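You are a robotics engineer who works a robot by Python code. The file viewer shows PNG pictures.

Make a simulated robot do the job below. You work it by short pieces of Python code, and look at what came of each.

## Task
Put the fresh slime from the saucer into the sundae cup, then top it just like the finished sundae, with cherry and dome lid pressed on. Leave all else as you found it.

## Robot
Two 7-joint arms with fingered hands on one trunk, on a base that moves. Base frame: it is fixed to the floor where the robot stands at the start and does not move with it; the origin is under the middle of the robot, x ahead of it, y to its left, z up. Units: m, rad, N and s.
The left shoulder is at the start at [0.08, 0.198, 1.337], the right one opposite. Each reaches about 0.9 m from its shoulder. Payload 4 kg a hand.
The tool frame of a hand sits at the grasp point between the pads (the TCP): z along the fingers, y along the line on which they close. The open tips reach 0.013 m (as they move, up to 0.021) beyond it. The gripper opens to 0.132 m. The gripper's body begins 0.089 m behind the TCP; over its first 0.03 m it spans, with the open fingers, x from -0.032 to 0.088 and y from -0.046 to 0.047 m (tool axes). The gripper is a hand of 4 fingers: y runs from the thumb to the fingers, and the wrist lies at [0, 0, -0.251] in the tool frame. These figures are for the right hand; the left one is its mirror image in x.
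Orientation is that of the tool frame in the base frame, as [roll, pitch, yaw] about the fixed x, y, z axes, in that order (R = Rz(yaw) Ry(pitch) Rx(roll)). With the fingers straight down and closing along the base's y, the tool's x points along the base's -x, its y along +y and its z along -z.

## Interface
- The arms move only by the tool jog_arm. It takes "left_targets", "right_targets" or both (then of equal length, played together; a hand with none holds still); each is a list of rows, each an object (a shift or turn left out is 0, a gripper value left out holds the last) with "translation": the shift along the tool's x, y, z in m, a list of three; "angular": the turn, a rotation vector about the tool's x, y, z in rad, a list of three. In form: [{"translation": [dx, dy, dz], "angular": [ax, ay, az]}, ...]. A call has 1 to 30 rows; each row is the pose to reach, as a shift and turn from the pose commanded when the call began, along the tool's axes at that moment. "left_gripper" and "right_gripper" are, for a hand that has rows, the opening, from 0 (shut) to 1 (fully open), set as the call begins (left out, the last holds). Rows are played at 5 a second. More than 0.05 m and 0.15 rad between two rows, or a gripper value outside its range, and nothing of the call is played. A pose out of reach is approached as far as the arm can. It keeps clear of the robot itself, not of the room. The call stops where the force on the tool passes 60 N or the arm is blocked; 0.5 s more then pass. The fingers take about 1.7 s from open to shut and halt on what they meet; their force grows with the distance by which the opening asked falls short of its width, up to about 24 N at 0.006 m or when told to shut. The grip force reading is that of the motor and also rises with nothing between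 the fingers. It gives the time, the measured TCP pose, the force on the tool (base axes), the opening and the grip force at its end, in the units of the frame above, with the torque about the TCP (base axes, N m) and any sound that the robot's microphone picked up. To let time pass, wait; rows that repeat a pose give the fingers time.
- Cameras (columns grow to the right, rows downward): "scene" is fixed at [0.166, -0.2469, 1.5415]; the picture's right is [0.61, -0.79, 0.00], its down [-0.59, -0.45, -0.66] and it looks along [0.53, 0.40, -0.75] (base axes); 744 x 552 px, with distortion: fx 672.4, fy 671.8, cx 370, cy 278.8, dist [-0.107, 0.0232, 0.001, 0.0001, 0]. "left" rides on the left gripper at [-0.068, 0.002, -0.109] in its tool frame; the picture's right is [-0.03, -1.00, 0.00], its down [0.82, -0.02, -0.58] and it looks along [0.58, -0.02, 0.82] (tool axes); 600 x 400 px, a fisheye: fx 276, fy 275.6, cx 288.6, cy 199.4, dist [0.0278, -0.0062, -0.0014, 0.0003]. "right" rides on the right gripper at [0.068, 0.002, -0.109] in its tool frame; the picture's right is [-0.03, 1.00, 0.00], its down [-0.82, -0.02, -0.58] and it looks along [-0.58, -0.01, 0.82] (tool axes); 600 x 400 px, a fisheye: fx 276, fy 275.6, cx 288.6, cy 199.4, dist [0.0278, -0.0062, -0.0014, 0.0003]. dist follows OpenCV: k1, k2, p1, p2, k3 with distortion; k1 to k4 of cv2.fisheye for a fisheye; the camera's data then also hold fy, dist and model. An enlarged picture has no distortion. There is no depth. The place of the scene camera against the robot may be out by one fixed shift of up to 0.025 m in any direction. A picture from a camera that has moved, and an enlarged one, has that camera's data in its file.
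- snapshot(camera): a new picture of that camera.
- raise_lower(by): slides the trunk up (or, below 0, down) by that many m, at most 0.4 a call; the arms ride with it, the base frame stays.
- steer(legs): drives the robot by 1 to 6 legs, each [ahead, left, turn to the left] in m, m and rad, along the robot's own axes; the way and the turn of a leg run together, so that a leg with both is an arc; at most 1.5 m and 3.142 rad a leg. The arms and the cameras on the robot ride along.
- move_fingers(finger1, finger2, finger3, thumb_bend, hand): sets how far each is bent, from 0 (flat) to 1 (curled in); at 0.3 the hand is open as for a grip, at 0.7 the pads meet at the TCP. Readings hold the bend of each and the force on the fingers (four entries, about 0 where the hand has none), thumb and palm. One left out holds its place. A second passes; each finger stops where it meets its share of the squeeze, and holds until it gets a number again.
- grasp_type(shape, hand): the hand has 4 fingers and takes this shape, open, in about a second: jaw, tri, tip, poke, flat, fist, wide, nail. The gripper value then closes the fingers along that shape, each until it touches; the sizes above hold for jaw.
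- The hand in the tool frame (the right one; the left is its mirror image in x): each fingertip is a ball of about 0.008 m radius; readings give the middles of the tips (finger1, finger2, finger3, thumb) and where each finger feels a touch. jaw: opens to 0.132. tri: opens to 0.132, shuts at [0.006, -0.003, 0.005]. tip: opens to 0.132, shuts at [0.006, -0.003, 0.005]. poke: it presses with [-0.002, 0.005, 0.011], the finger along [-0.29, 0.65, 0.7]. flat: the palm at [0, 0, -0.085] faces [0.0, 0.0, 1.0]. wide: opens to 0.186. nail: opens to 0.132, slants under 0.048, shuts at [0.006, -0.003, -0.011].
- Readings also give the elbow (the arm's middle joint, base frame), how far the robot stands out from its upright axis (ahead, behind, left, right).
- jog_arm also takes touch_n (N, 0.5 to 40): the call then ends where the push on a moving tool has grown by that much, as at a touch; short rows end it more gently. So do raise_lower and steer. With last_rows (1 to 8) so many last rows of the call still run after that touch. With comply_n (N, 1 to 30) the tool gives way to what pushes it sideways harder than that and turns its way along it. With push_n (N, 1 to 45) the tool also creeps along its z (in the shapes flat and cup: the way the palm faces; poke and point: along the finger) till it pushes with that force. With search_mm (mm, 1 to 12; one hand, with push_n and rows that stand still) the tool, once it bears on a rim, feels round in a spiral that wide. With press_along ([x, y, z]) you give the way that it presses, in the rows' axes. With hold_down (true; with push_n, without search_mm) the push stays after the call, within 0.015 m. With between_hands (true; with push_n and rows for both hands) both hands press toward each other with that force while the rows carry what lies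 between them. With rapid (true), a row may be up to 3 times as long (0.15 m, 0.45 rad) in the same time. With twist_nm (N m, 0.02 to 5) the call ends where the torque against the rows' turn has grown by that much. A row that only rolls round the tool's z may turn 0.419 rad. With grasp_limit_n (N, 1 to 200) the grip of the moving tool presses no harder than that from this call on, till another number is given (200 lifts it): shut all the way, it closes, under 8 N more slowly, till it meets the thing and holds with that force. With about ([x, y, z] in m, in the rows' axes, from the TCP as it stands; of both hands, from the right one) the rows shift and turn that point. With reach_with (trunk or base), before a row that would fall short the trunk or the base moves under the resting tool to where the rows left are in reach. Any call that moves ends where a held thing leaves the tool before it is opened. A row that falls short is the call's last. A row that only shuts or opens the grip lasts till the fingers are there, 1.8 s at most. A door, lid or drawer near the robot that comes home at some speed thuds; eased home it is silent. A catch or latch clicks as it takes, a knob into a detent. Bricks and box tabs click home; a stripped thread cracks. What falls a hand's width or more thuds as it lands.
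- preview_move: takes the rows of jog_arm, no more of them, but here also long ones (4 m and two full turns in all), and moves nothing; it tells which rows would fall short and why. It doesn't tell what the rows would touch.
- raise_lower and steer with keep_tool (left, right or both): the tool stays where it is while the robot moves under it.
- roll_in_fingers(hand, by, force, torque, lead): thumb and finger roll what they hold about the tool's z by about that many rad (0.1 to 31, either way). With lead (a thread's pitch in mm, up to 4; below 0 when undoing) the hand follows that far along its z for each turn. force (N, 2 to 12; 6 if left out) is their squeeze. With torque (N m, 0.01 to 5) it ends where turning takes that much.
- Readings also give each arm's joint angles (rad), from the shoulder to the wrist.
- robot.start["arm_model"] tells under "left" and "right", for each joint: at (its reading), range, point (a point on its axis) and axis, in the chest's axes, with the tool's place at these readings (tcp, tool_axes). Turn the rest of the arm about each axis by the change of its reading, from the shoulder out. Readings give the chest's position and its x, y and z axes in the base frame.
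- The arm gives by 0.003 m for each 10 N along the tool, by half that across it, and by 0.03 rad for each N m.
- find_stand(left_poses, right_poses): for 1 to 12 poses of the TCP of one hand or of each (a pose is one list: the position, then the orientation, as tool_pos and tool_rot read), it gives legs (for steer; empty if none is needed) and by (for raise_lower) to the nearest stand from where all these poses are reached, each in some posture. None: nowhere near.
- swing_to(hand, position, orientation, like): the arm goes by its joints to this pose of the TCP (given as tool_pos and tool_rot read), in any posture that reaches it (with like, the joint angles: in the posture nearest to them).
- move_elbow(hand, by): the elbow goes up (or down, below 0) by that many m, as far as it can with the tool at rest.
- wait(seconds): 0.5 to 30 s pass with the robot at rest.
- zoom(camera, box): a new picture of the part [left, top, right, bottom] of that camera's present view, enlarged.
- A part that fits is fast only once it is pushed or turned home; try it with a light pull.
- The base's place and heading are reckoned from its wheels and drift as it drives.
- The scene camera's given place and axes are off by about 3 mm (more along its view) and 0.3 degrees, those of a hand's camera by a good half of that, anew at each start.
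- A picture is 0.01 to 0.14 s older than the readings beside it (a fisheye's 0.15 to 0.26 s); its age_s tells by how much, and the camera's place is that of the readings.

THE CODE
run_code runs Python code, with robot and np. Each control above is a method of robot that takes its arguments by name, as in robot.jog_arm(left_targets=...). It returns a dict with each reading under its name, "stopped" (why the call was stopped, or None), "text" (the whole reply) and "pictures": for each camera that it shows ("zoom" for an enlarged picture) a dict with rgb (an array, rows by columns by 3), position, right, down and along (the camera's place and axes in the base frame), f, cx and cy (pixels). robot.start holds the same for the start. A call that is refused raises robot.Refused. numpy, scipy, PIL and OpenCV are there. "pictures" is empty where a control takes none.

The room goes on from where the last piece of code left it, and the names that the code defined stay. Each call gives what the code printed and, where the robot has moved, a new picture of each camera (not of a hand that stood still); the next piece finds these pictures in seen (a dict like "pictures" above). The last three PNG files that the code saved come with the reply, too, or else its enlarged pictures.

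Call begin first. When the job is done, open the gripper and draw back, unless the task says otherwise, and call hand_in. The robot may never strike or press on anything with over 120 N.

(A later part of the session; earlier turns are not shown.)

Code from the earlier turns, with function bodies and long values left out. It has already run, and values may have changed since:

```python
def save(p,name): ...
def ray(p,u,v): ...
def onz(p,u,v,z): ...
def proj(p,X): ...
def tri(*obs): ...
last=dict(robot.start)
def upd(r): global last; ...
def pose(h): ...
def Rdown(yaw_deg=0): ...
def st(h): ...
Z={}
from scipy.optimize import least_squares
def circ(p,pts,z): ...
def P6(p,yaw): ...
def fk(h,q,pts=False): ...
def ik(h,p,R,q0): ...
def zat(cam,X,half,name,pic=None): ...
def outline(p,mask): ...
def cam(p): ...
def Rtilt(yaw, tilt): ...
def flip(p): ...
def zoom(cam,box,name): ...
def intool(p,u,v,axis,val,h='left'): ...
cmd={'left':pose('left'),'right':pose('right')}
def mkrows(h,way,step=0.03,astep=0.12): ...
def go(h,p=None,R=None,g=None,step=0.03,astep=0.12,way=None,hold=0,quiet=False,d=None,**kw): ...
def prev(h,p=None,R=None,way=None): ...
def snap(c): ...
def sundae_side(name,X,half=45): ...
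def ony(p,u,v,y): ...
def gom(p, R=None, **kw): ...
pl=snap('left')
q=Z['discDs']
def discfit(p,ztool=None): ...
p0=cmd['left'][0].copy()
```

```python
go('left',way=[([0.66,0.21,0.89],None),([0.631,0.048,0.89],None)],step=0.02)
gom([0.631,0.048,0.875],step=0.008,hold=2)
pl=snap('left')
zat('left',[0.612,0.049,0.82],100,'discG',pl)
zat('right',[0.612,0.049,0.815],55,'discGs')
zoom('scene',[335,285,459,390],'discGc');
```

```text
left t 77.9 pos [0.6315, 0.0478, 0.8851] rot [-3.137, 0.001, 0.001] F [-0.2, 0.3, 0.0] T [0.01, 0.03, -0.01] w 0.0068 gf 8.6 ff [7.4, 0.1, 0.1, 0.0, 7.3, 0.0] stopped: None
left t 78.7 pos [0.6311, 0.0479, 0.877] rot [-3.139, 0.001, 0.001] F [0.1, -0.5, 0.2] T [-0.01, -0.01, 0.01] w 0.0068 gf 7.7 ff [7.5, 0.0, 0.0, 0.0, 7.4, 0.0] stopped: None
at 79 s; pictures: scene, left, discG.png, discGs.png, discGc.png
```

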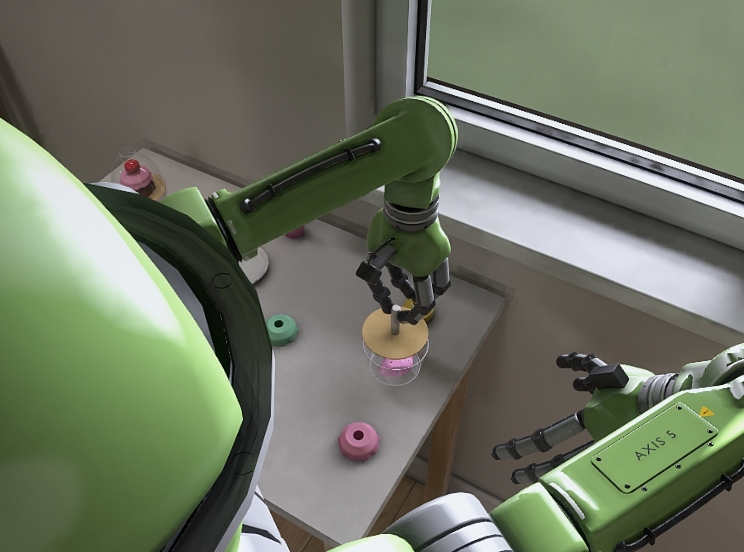

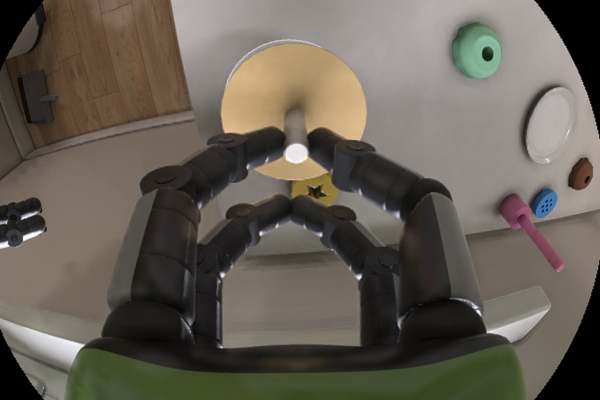

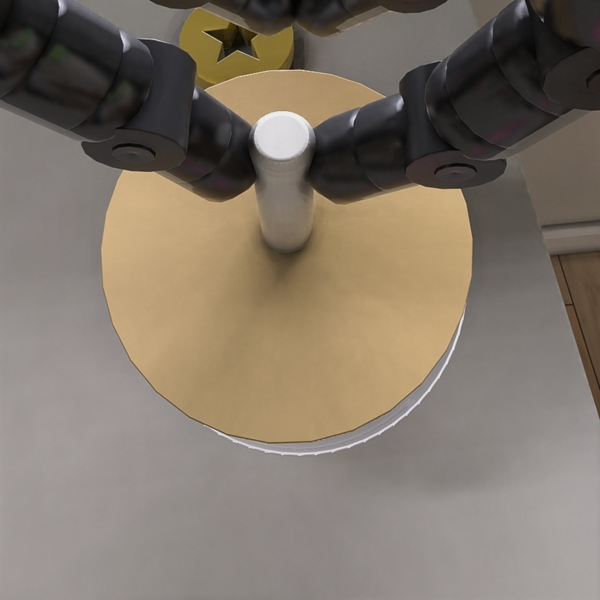

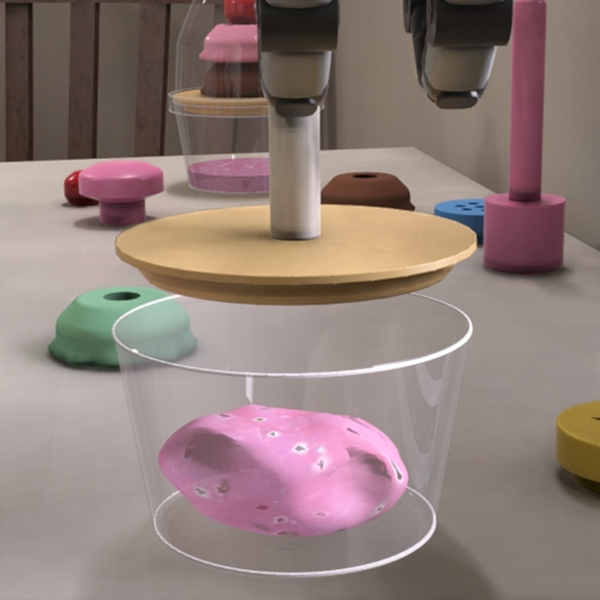

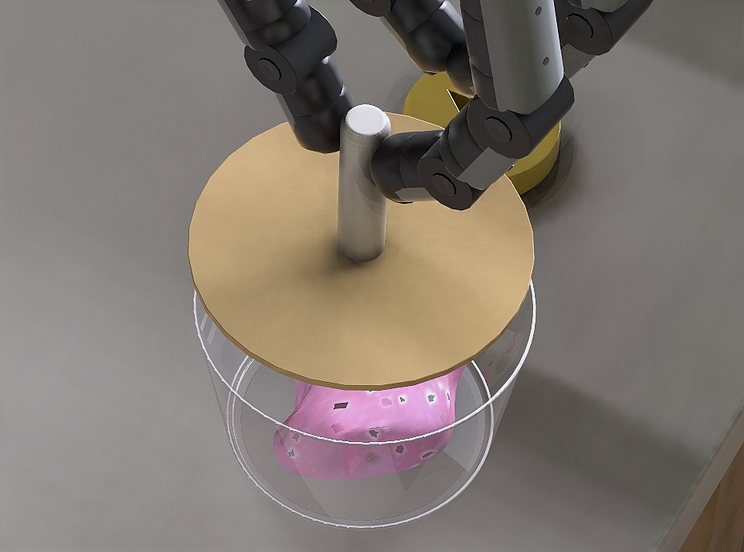

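```python
def circR(p,pts,R,z0):
    # horizontal circle of known radius: centre in 3D
    def f(x):
        P=np.array([onz(p,u,v,x[2])[:2] for u,v in pts]); return np.linalg.norm(P-x[:2],axis=1)-R
    c0=np.array([onz(p,u,v,z0) for u,v in pts]).mean(0)
    c1=circ(p,pts,z0)[0]
    s=least_squares(f,[c1[0],c1[1],z0],x_scale=0.001); return s.x,np.abs(s.fun).max()
def circZR(p,pts,R,z,x0):
    P=np.array([onz(p,u,v,z)[:2] for u,v in pts])
    s=least_squares(lambda x:np.linalg.norm(P-x,axis=1)-R,x0,x_scale=0.001); return s.x,np.abs(s.fun).max()
p=Z['discG']
dp=[(102,250),(472,245),(290,70),(290,442),(130,358),(437,365),(200,423),(370,422),(120,175)]
print('disc L',circR(p,dp,0.0432,0.835))
cp=[(207,428),(260,451),(320,454),(380,433),(430,388),(462,325)]
print('cup L',circZR(p,cp,0.0432,0.811,[0.612,0.05]))
q=Z['discGs']
print('disc R',ony(q,115,245,0.049),ony(q,477,241,0.049),'cup R',ony(q,112,333,0.049),ony(q,473,330,0.049))
s=Z['discGc']
print('disc S',circR(s,[(189,245),(534,250),(360,386),(225,158),(245,350),(480,348)],0.0432,0.83))
print('cup S',circR(s,[(195,300),(535,305),(365,443),(240,398),(490,398),(200,340),(529,345)],0.0432,0.81))
```

```text
disc L (array([0.6142, 0.052 , 0.8315]), np.float64(0.00020348697302833424))
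cup L (array([0.613 , 0.0494]), np.float64(0.00020527472298655786))
disc R [0.5686 0.049  0.8292] [0.655  0.049  0.8284] cup R [0.567  0.049  0.8076] [0.6544 0.049  0.8063]
disc S (array([0.6083, 0.0509, 0.8394]), np.float64(0.000419204371802262))
cup S (array([0.6071, 0.0481, 0.8188]), np.float64(0.0004651647440182191))
at 79 s; pictures: none, as the robot has not moved
```

```python
m=pose('left')[0]; tx,ty=m[0]-0.0012,m[1]-0.0027
gom([tx,ty,0.868],step=0.004,hold=1)
zat('left',[0.612,0.049,0.82],100,'discG',pl)
gom([tx,ty,0.850],step=0.0015,touch_n=2.0)
zat('left',[0.612,0.049,0.82],100,'discG',pl)
zat('right',[0.612,0.049,0.815],55,'discGs')
zoom('scene',[335,285,459,390],'discGc');
```

```text
left t 79.7 pos [0.6285, 0.0462, 0.8671] rot [-3.139, 0.001, -0.001] F [0.4, 0.1, -0.7] T [-0.01, -0.01, 0.0] w 0.0068 gf 8.3 ff [7.4, 0.1, 0.0, 0.0, 7.4, 0.0] stopped: None
left t 82.3 pos [0.6307, 0.0463, 0.8582] rot [-3.139, 0.001, -0.001] F [-0.2, -0.1, 0.1] T [0.0, -0.05, 0.02] w 0.007 gf 7.3 ff [7.9, 0.0, 0.0, 0.1, 7.8, 0.1] stopped: stopped in row 10 (left hand): the force on the tool changed by as much as was asked; the commanded pose now lies on the row's line, as far along as the tool got
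at 82 s; pictures: scene, left, discG.png, discGs.png, discGc.png
```

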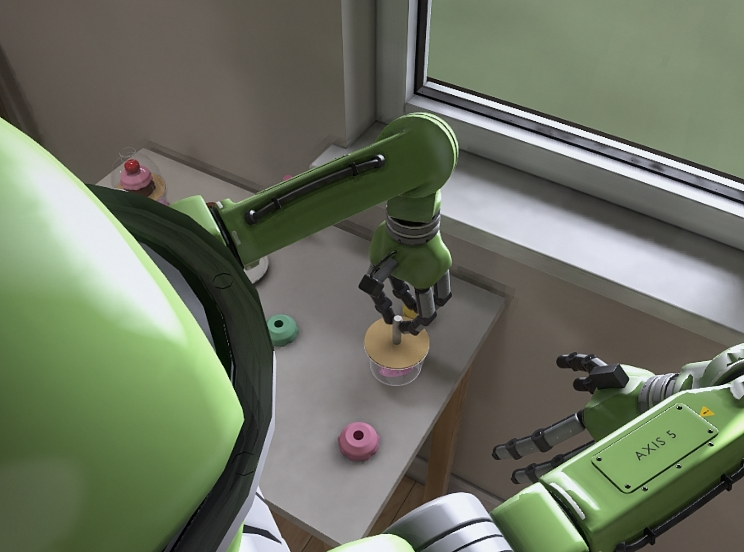

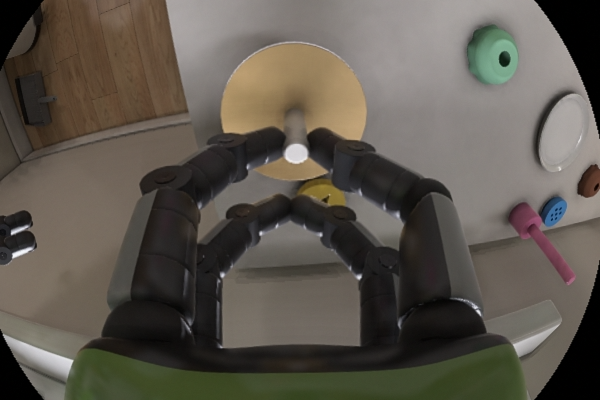

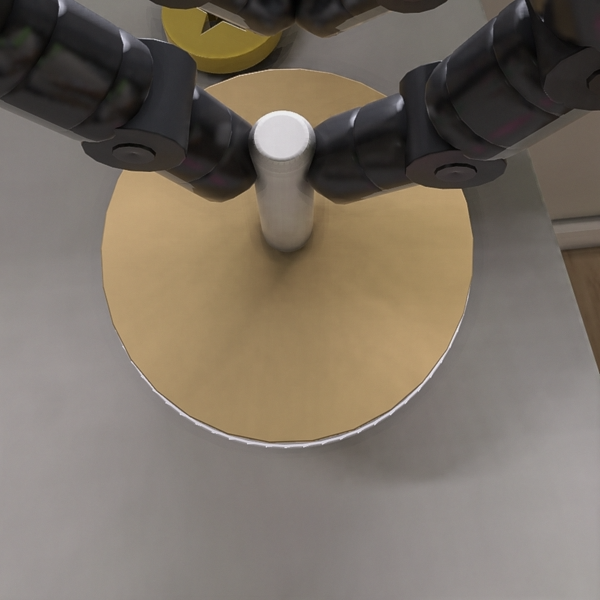

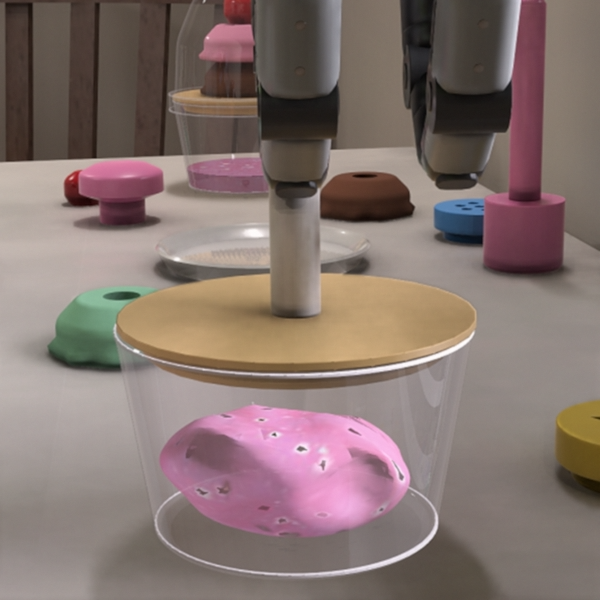

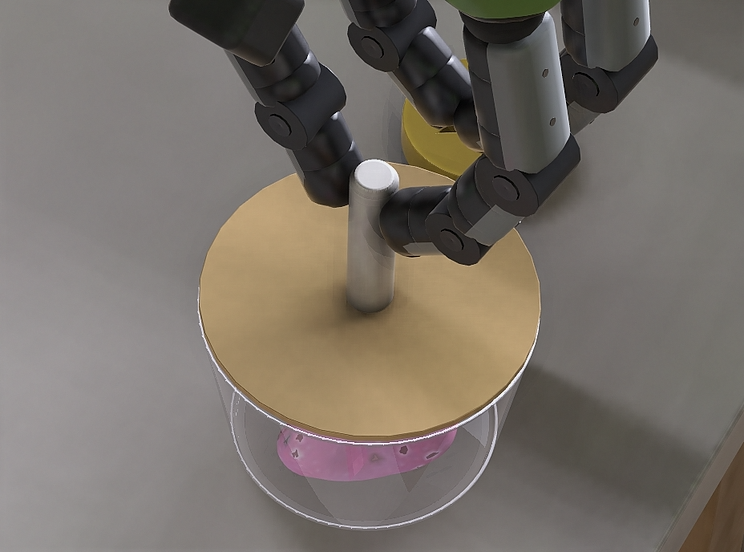

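```python
go('left',hold=6,push_n=3)
zat('right',[0.612,0.049,0.815],55,'discGs')
go('left',g=0.3,hold=3)
go('left',d=[0,0,0.045],step=0.015,hold=1)
pl=snap('left')
zat('left',[0.612,0.049,0.835],85,'discH',pl)
zat('right',[0.612,0.049,0.815],55,'discHs');
```

```text
left t 83.8 pos [0.6303, 0.0464, 0.8578] rot [-3.139, 0.001, -0.001] F [-1.1, -0.6, 1.7] T [-0.01, 0.04, 0.03] w 0.0071 gf 8.3 ff [8.4, 0.0, 0.2, 0.1, 8.1, 0.0] stopped: None
left t 85.8 pos [0.629, 0.0452, 0.8566] rot [-3.139, 0.001, -0.001] F [-1.0, -0.1, 0.5] T [-0.03, 0.0, 0.01] w 0.0402 gf 0.0 ff [0.1, 0.0, 0.0, 0.1, 0.1, 0.0] stopped: None
left t 86.9 pos [0.63, 0.0455, 0.9018] rot [-3.139, -0.001, -0.001] F [0.0, 0.3, -0.1] T [0.02, -0.01, 0.0] w 0.0402 gf 0.0 ff [0.0, 0.1, 0.0, 0.0, 0.1, 0.1] stopped: None
at 87 s; pictures: scene, left, discGs.png, discH.png, discHs.png
```

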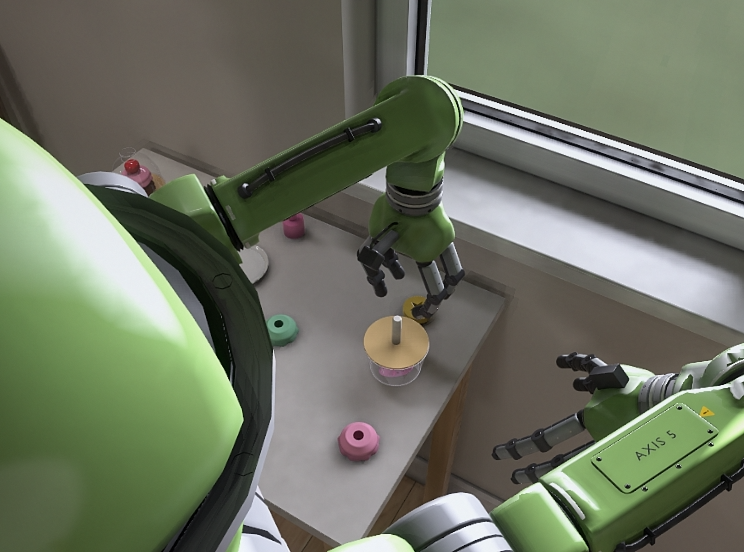

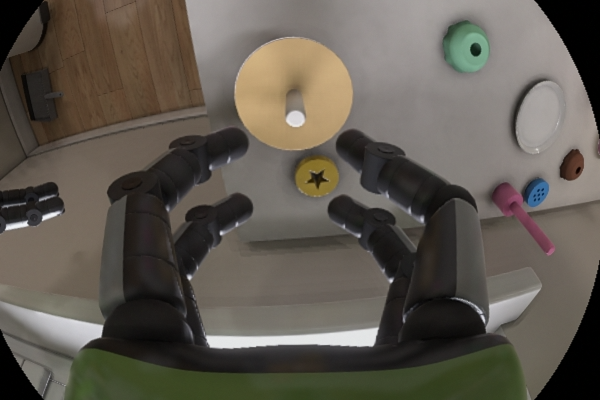

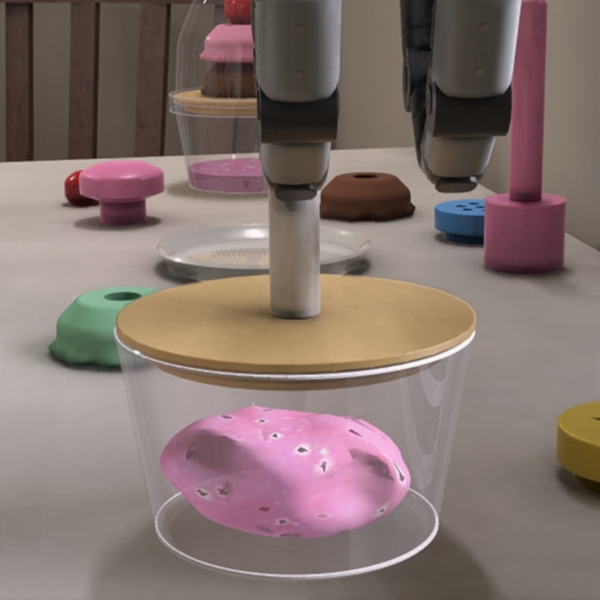

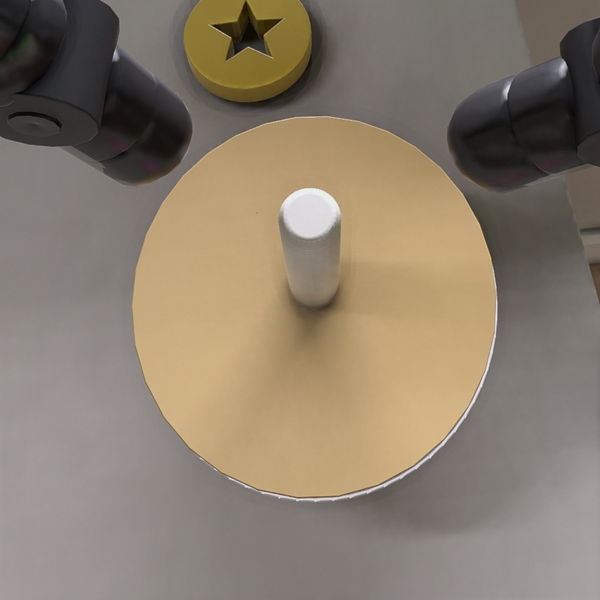

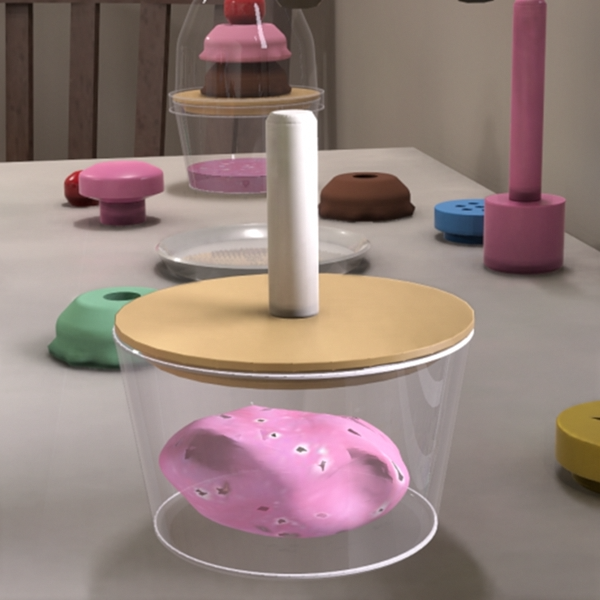

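```python
p=Z['discH']
print('disc',circR(p,[(133,310),(497,305),(315,116),(315,497),(185,170),(445,172),(185,443),(440,447)],0.0432,0.813))
print('peg top',onz(p,310,214,0.8605))
q=Z['discHs']; print(ony(q,291,116,0.049),ony(q,293,310,0.049))
go('left',way=[([0.63,0.1,0.93],None),([0.655,0.44,0.93],None)],step=0.035,g=0.45)
gom([0.668,0.462,0.905],Rdown(-190),hold=2)
pl=snap('left')
zat('left',[0.672,0.468,0.775],45,'brownC',pl);
print(last['left_joint angles'])
```

```text
disc (array([0.6122, 0.0475, 0.8136]), np.float64(0.0005828373380174084))
peg top [0.6128 0.0476 0.8605]
[0.6109 0.049  0.8591] [0.6108 0.049  0.8124]
left t 90.5 pos [0.6568, 0.4386, 0.9261] rot [-3.139, 0.001, -0.001] F [0.1, -0.1, -0.4] T [-0.01, 0.0, -0.04] w 0.0592 gf 0.0 ff [0.1, 0.0, 0.0, 0.0, 0.1, 0.1] stopped: None
left t 91.6 pos [0.6657, 0.4625, 0.9065] rot [-3.138, 0.001, -0.173] F [-0.2, 0.2, -0.3] T [0.0, 0.02, 0.01] w 0.0592 gf 0.0 ff [0.0, 0.0, 0.1, 0.0, 0.2, 0.0] stopped: None
[0.387, 0.349, 0.85, 0.59, 0.799, -2.238, -1.333]
at 92 s; pictures: scene, left, brownC.png
```

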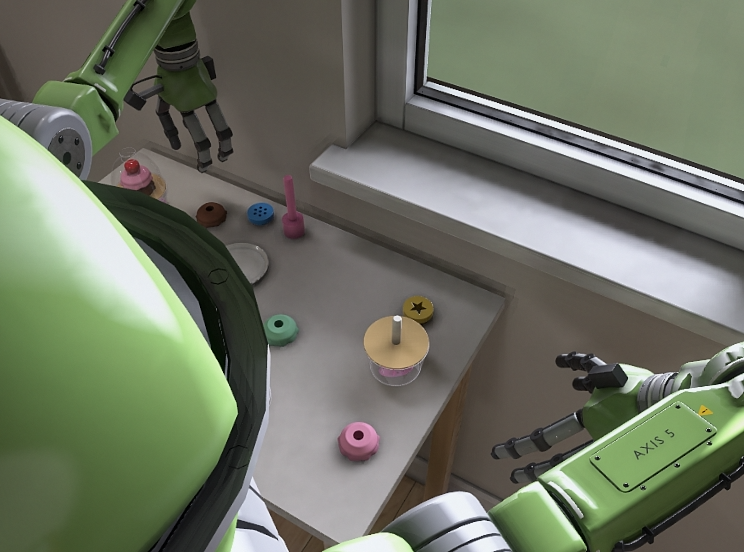

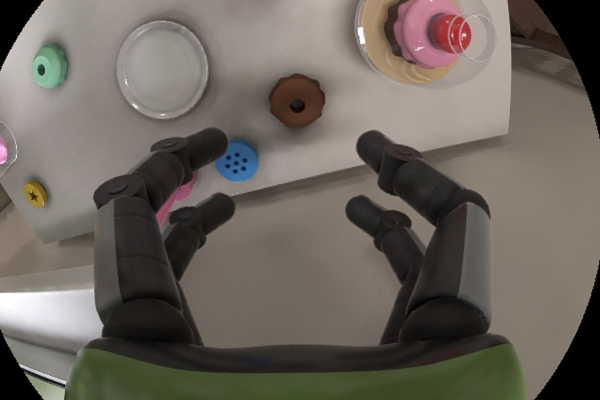

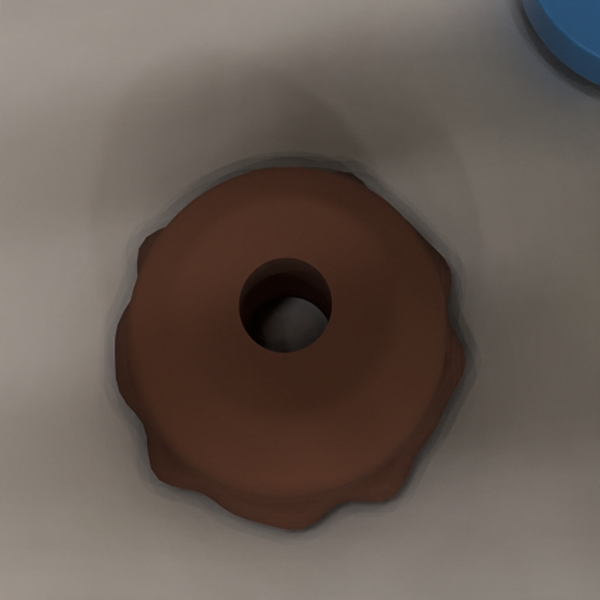

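```python
p=Z['brownC']
hp=[(239,305),(332,305),(285,258),(285,352)]
for z in (0.779,0.782,0.785): print(circ(p,hp,z))
print('body',circ(p,[(132,325),(445,325),(290,168),(290,495),(180,215),(400,215)],0.772))
pl=seen['left']
print('model disc',circR(pl,[(355,12),(364,50),(390,75),(420,85),(356,30)],0.046,0.812),'knob',circ(pl,[(447,38),(496,38),(472,15),(472,60)],0.895),'blue',onz(pl,237,161,0.772))
print('brown from right',ony(Z['discHs'],366,175,0.468))
print(last['chest position'])
prev('left',[0.672,0.466,0.775],Rdown(-190))
```

```text
(array([0.6679, 0.4705, 0.0067]), np.float64(2.833192321392581e-05))
(array([0.6671, 0.4705, 0.0066]), np.float64(2.7977331351140312e-05))
(array([0.6662, 0.4705, 0.0066]), np.float64(2.7622739484906185e-05))
body (array([0.6673, 0.4704, 0.0234]), np.float64(0.00021947508298849824))
model disc (array([0.5977, 0.5599, 0.8366]), np.float64(0.0005596634259367184)) knob (array([0.6055, 0.5597, 0.0132]), np.float64(0.001978426884886487)) blue [0.7167 0.4024 0.772 ]
brown from right [0.6658 0.468  0.7767]
[0.0947, 0.0602, 1.3143]
every row is in reach
left fingertips at the last pose, as now bent (base frame): [[0.648, 0.432, 0.769], [0.683, 0.426, 0.769], [0.696, 0.499, 0.769], [0.66, 0.505, 0.769]]
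at 92 s; pictures: scene
```

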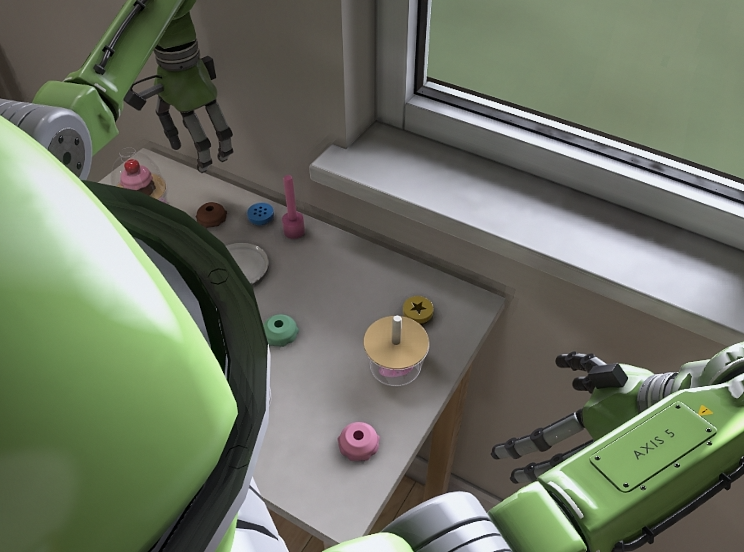

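```python
gom([0.667,0.4705,0.86],Rdown(-195),g=0.41,step=0.015)
gom([0.667,0.4705,0.805],step=0.005,touch_n=2.5)
pl=snap('left')
zat('left',[0.667,0.4705,0.775],100,'brownD',pl)
zat('right',[0.65,0.47,0.82],40,'brownDs');
```

```text
left t 92.9 pos [0.6664, 0.47, 0.8608] rot [3.139, -0.001, -0.261] F [1.1, 0.4, 0.2] T [-0.01, -0.01, 0.0] w 0.0546 gf 0.1 ff [0.0, 0.0, 0.0, 0.1, 0.0, 0.0] stopped: None
left t 95.9 pos [0.6667, 0.4718, 0.8056] rot [3.141, 0.001, -0.261] F [-0.3, -1.0, 0.4] T [0.0, 0.0, -0.03] w 0.0546 gf 0.0 ff [0.0, 0.1, 0.0, 0.0, 0.1, 0.1] stopped: None
at 96 s; pictures: scene, left, brownD.png, brownDs.png
```

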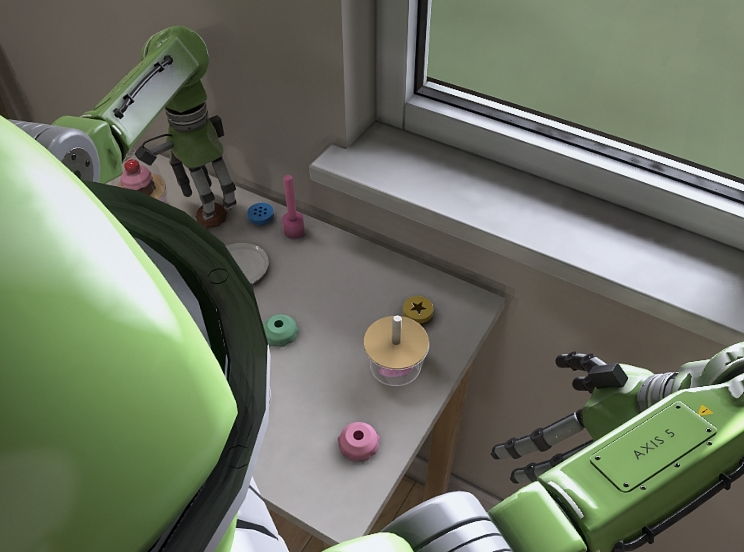

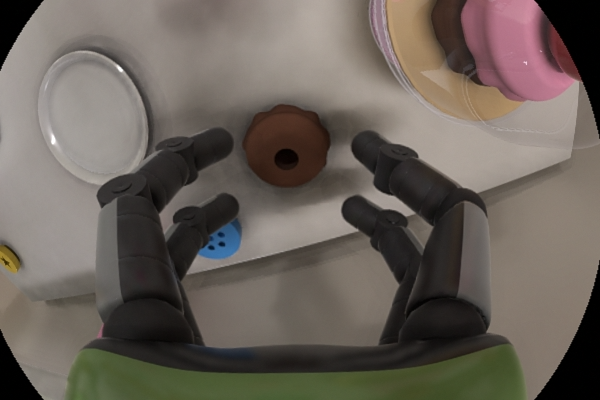

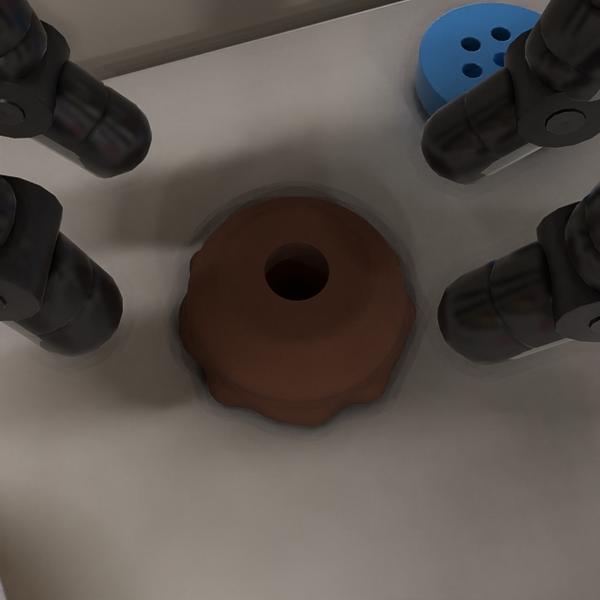

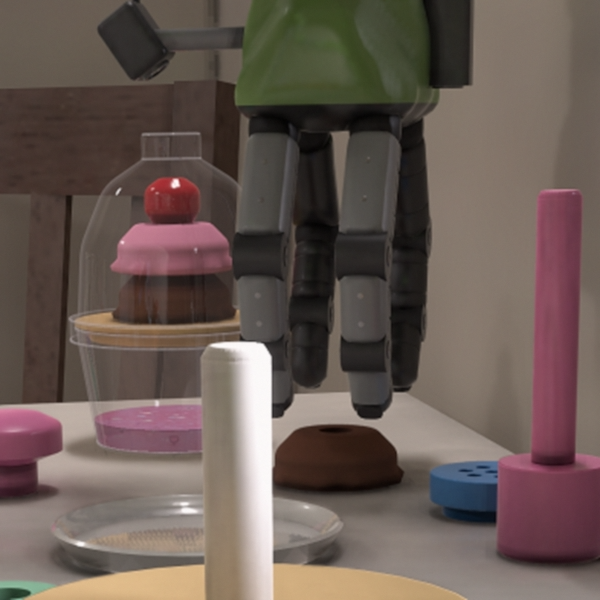

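```python
p=Z['brownD']
hp=[(264,271),(329,271),(297,242),(297,300)]
c=circ(p,hp,0.782)[0]; print(c)
gom([c[0],c[1],0.79],step=0.005,touch_n=2.5)
gom([c[0],c[1],0.768],step=0.002,touch_n=2.0)
pl=snap('left')
zat('left',[0.667,0.4705,0.775],100,'brownD',pl)
zat('right',[0.66,0.47,0.80],30,'brownDs');
```

```text
[0.6651 0.471  0.0065]
left t 97.0 pos [0.6662, 0.4706, 0.7899] rot [3.141, 0.001, -0.263] F [0.1, 0.6, 0.4] T [0.0, 0.01, -0.01] w 0.0546 gf 0.0 ff [0.0, 0.0, 0.0, 0.0, 0.1, 0.1] stopped: None
left t 99.5 pos [0.6665, 0.4713, 0.774] rot [3.139, 0.001, -0.261] F [0.2, 0.6, -0.2] T [-0.03, 0.05, 0.02] w 0.0546 gf 0.0 ff [0.2, 0.0, 0.0, 0.0, 0.0, 0.1] stopped: stopped in row 10 (left hand): the force on the tool changed by as much as was asked; the commanded pose now lies on the row's line, as far along as the tool got
at 99 s; pictures: scene, left, brownD.png, brownDs.png
```

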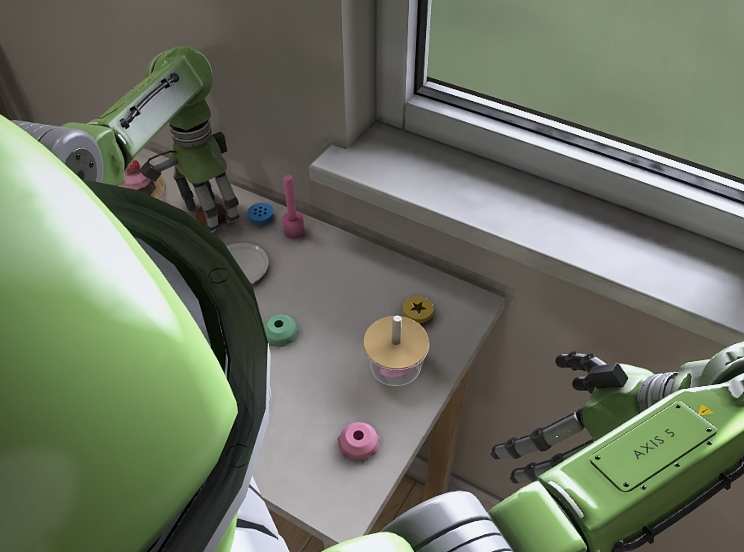

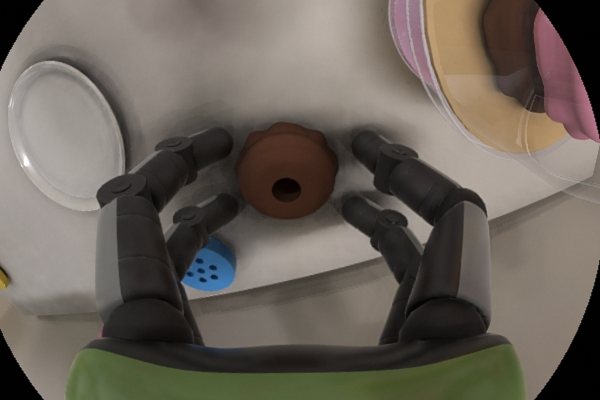

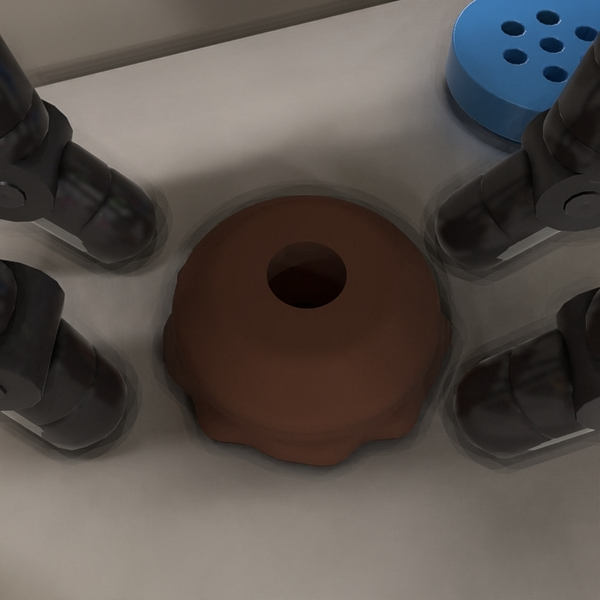

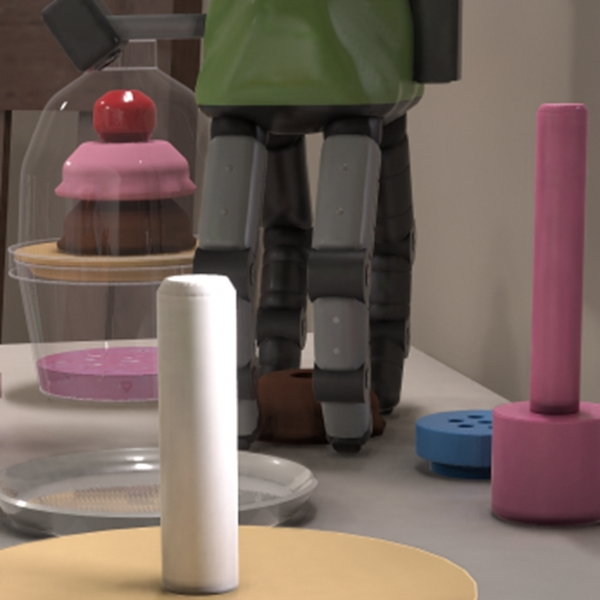

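```python
go('left',d=[0,0,0.0004],g=0.0,grasp_limit_n=6,hold=5)
print(last['left_fingertips'])
zat('left',[0.667,0.4705,0.775],100,'brownD',pl)
go('left',d=[0,0,0.02],step=0.005,hold=3)
print(last['left_fingertips'])
zat('left',[0.667,0.4705,0.775],100,'brownE',pl)
zat('right',[0.66,0.47,0.80],30,'brownDs');
```

```text
left t 101.6 pos [0.6664, 0.4712, 0.7739] rot [3.141, -0.001, -0.261] F [-0.9, -0.2, 1.0] T [0.04, -0.02, -0.03] w 0.0319 gf 6.1 ff [4.5, 5.3, 4.5, 0.1, 4.6, 0.0] stopped: None
[[-0.0182, 0.0231, 0.0044], [0.0173, 0.0249, 0.0051], [0.018, -0.0247, 0.0057], [-0.0196, -0.0218, 0.005]]
left t 103.1 pos [0.6651, 0.4703, 0.7941] rot [3.141, -0.001, -0.261] F [0.4, -0.2, 0.1] T [-0.04, 0.02, 0.02] w 0.0319 gf 5.9 ff [4.5, 5.4, 4.6, 0.1, 4.4, 0.0] stopped: None
[[-0.0182, 0.0231, 0.0044], [0.0173, 0.0249, 0.0051], [0.018, -0.0247, 0.0057], [-0.0196, -0.0218, 0.005]]
at 103 s; pictures: scene, left, brownD.png, brownE.png, brownDs.png
```

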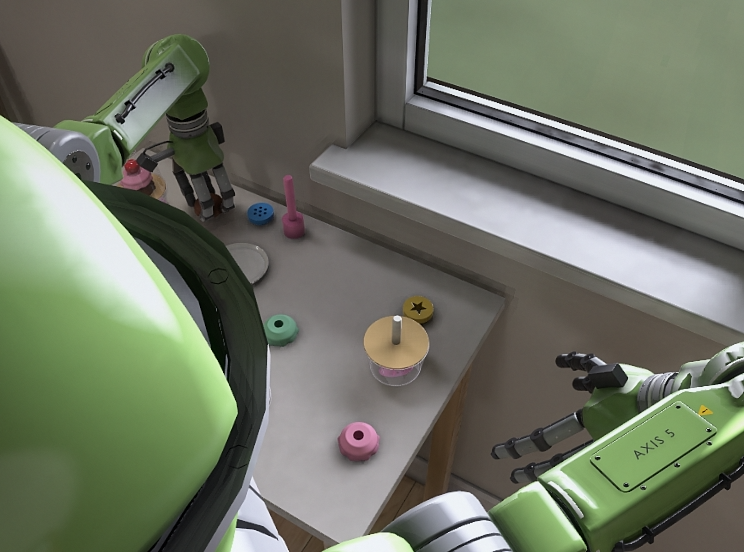

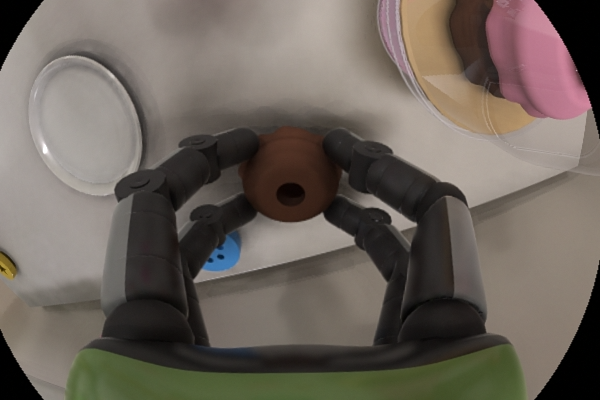

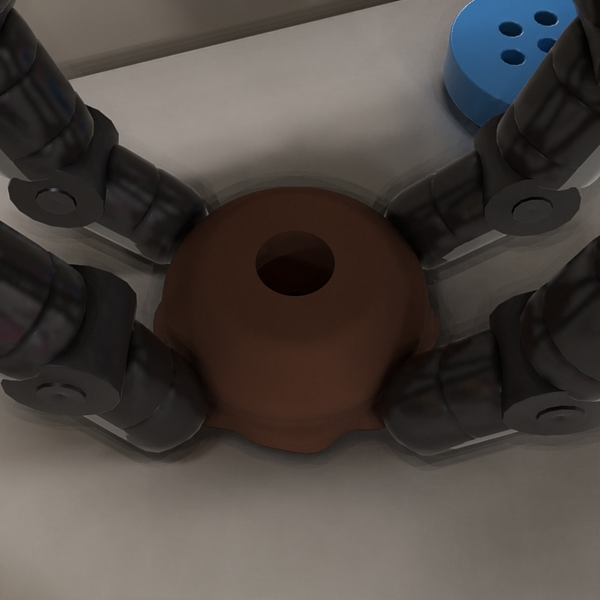

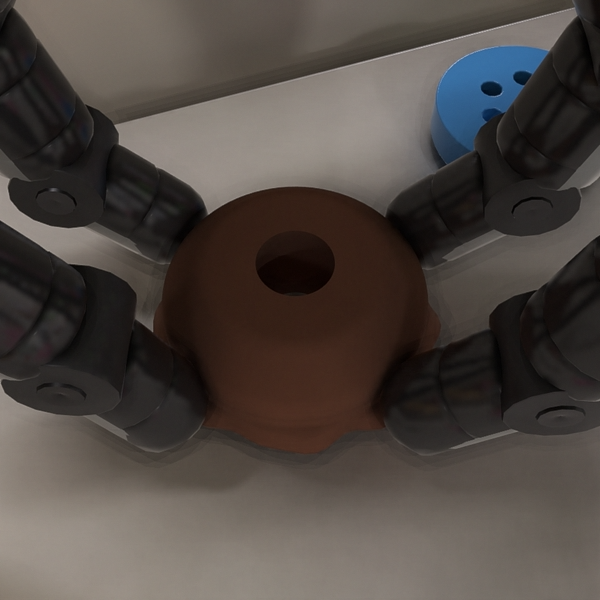

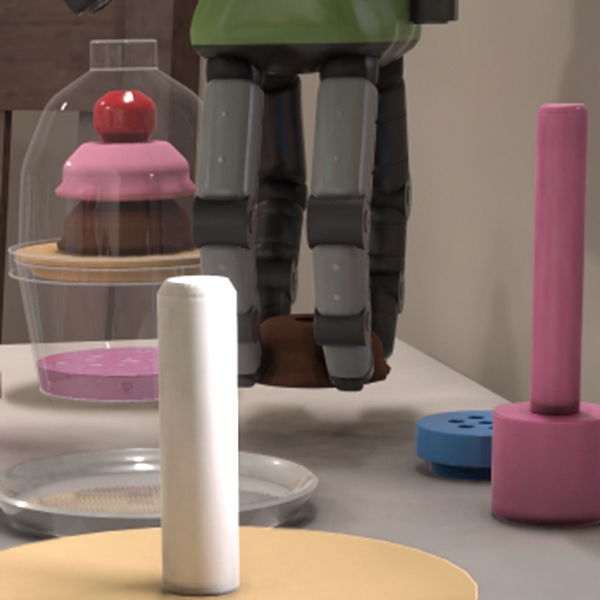

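```python
def tool_of(X):
    p0,R0=pose('left'); return R0.T@(np.array(X)-p0)
p=Z['brownE']
hp=[(256,264),(335,263),(295,231),(295,296)]
for dz in (0.006,0.008,0.010):
    c=circ(p,hp,pose('left')[0][2]+dz)[0]; print(c[2],tool_of([c[0],c[1],pose('left')[0][2]+dz]))
go('left',way=[([0.665,0.462,0.91],None),([0.64,0.40,0.915],Rdown(-180)),([0.645,0.048,0.91],None)],step=0.025)
gom([0.645,0.048,0.89],step=0.01,hold=2)
pl=snap('left')
zat('left',[0.625,0.048,0.875],100,'brownF',pl)
zat('right',[0.62,0.048,0.86],45,'brownFs');
```

```text
0.006521768726569157 [ 0.0029 -0.0005 -0.006 ]
0.006394514702624593 [ 0.0016 -0.0004 -0.008 ]
0.006267260678680057 [ 0.0002 -0.0004 -0.01  ]
left t 108.9 pos [0.6437, 0.0466, 0.9105] rot [-3.137, 0.001, 0.002] F [0.5, -0.5, -1.9] T [0.0, 0.0, 0.0] w 0.031 gf 4.4 ff [3.7, 4.4, 3.6, 0.0, 3.2, 0.1] stopped: None
left t 110.8 pos [0.6442, 0.0483, 0.8901] rot [-3.138, 0.0, -0.001] F [-0.1, 0.4, 0.2] T [0.01, -0.03, 0.02] w 0.0312 gf 4.9 ff [4.0, 5.2, 4.4, 0.0, 3.3, 0.1] stopped: None
at 111 s; pictures: scene, left, brownF.png, brownFs.png
```

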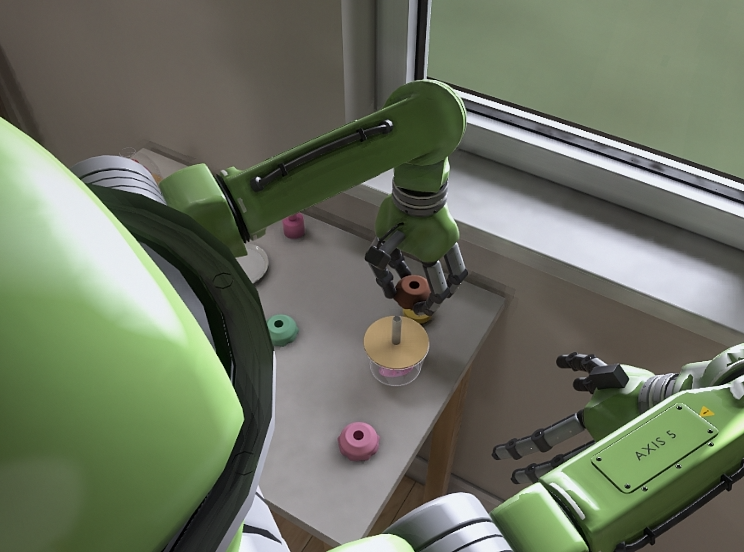

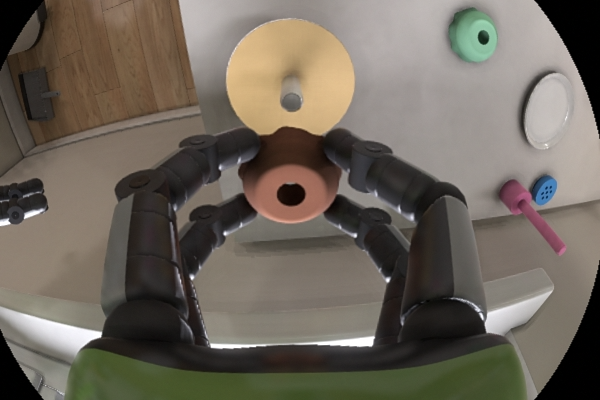

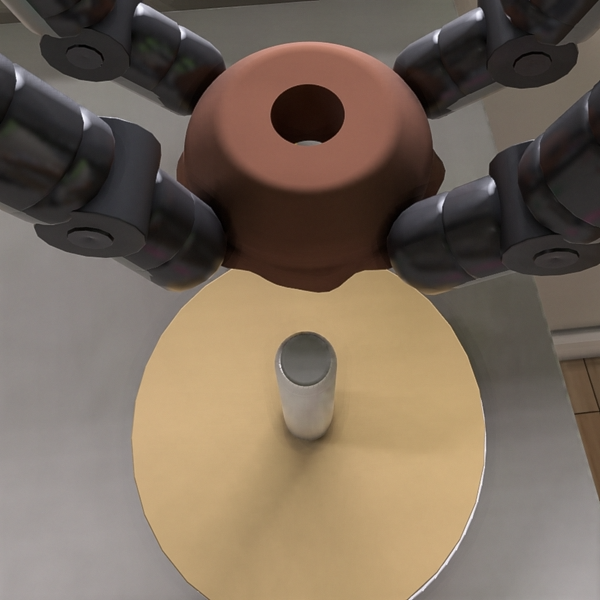

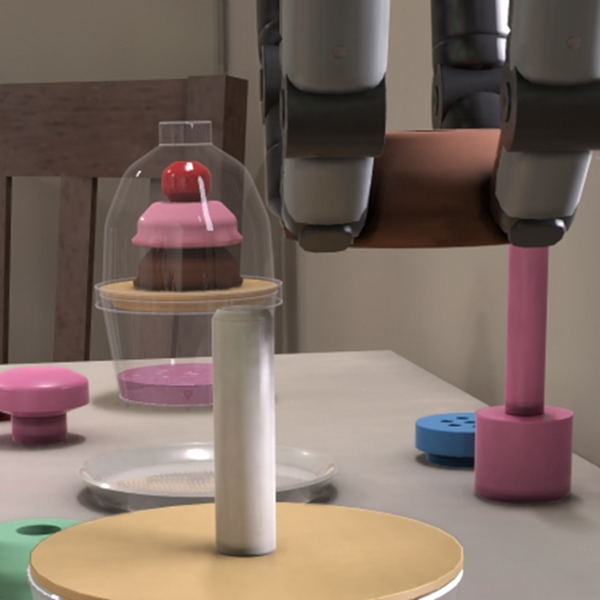

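```python
p=Z['brownF']; m=pose('left')[0]
H=onz(p,307.7,114.5,m[2]+0.008); Pg=onz(p,305.5,358.5,0.8605); print('L hole',H,'peg',Pg,'d',Pg-H)
q=Z['brownFs']
print('R peg',ony(q,243,309,0.048),'tips',ony(q,328,205,0.025),ony(q,540,200,0.025),'top',ony(q,440,130,0.048),'bot',ony(q,440,247,0.023))
s=zoom('scene',[360,265,460,355],'brownFc')
```

```text
L hole [0.6437 0.0472 0.8981] peg [0.6121 0.0471 0.8605] d [-0.0316 -0.0002 -0.0376]
R peg [0.6105 0.048  0.8596] tips [0.6249 0.025  0.8804] [0.6625 0.025  0.8805] top [0.648  0.048  0.8924] bot [0.6445 0.023  0.8728]
at 111 s; pictures: brownFc.png
```

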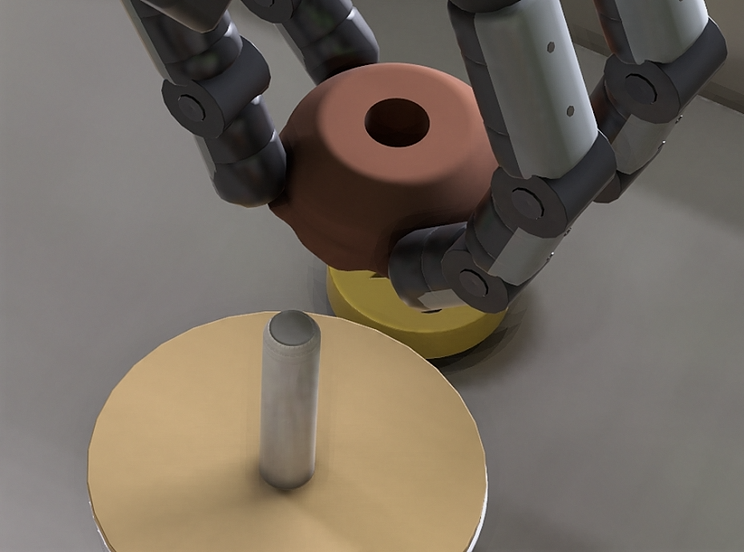

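```python
def rel(obs,Xapprox):
    # obs: (pic,(u,v) of fixed point,(u,v) of moving point[,w]); gives moving-fixed
    A=[];b=[]
    for ob in obs:
        p,a,bb=ob[:3]; w=ob[3] if len(ob)>3 else 1
        o,d=ray(p,*a); X=o+d*np.dot(np.array(Xapprox)-o,d)
        o2,d2=ray(p,*bb); M=np.eye(3)-np.outer(d2,d2)
        A.append(w*M); b.append(w*M@(o2-X))
    A=np.vstack(A); b=np.concatenate(b); x=np.linalg.lstsq(A,b,rcond=None)[0]
    return x,np.abs(A@x-b).max()
PEG=np.array([0.6115,0.0475,0.862])
d,e=rel([(Z['brownF'],(305.5,358.5),(307.7,114.5)),(Z['brownFc'],(292,329),(397,122)),(Z['brownFs'],(243,309),(415,131))],PEG); print(d,e)
print(rel([(Z['brownF'],(305.5,358.5),(307.7,114.5)),(Z['brownFc'],(292,329),(397,122))],PEG))
m=pose('left')[0]
gom([m[0]-0.0328,m[1]-0.0002,m[2]-0.007],step=0.008,hold=2)
zat('right',[0.612,0.048,0.865],35,'brownGs')
zoom('scene',[355,270,455,360],'brownGc');
```

```text
[0.0339 0.0001 0.0334] 0.0012676604551098633
(array([0.035 , 0.0002, 0.0331]), np.float64(0.0006743738806165717))
left t 112.7 pos [0.6109, 0.0492, 0.884] rot [-3.138, 0.0, -0.001] F [-0.6, -0.4, 0.0] T [0.02, -0.04, 0.04] w 0.0308 gf 3.7 ff [3.5, 5.0, 3.6, 0.1, 3.4, 0.0] stopped: None
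at 113 s; pictures: scene, left, brownGs.png, brownGc.png
```

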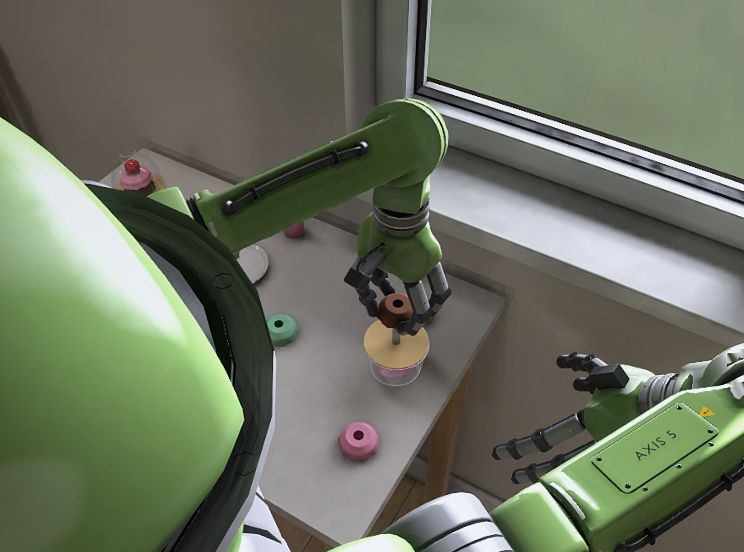

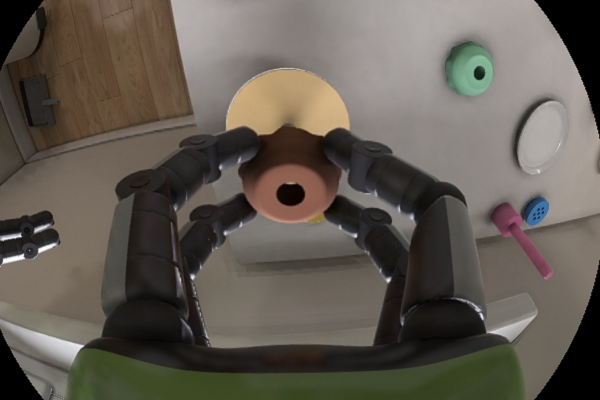

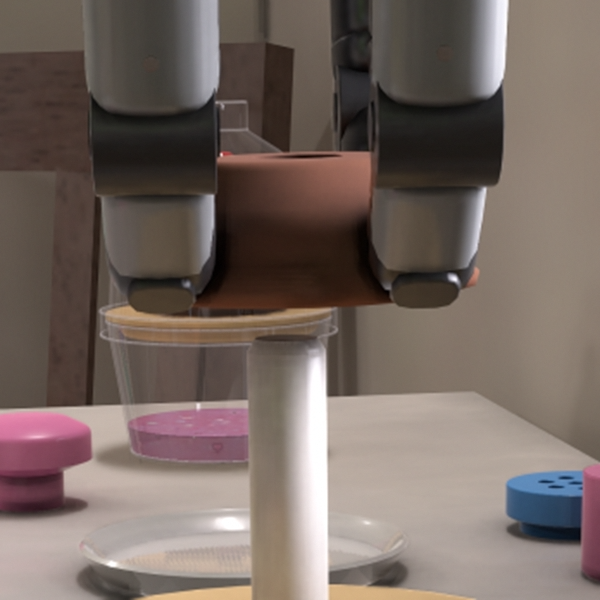

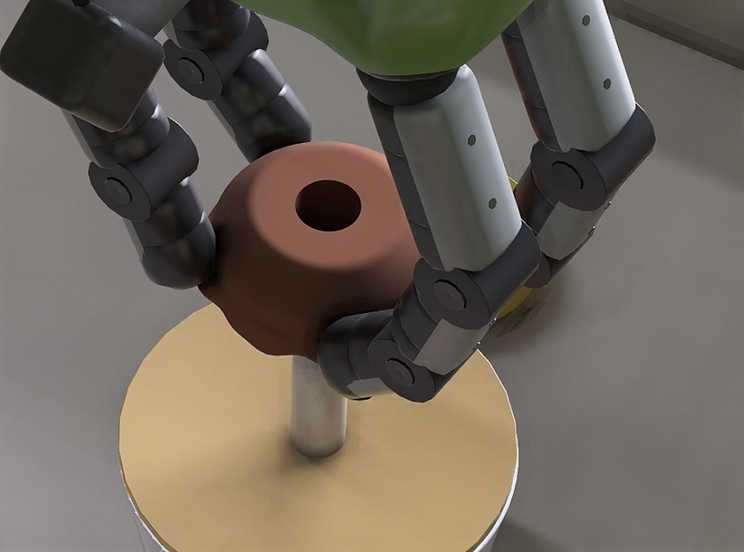

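```python
def xfer(pa,uv,pb):
    o,d=ray(pa,*uv); return tuple(proj(pb,o+d*0.8)[0])
pegS=xfer(Z['brownFc'],(292,329),Z['brownGc']); print(pegS)
print(rel([(Z['brownGc'],pegS,(328.5,205.5)),(Z['brownGs'],(286.5,339),(303,155))],PEG))
pl=seen['left']; zat('left',[0.612,0.048,0.865],110,'brownG',pl);
```

```text
(np.float64(322.8484413131022), np.float64(298.2322350906368))
(array([0.0028, 0.0015, 0.027 ]), np.float64(0.000113000231269581))
at 113 s; pictures: brownG.png
```

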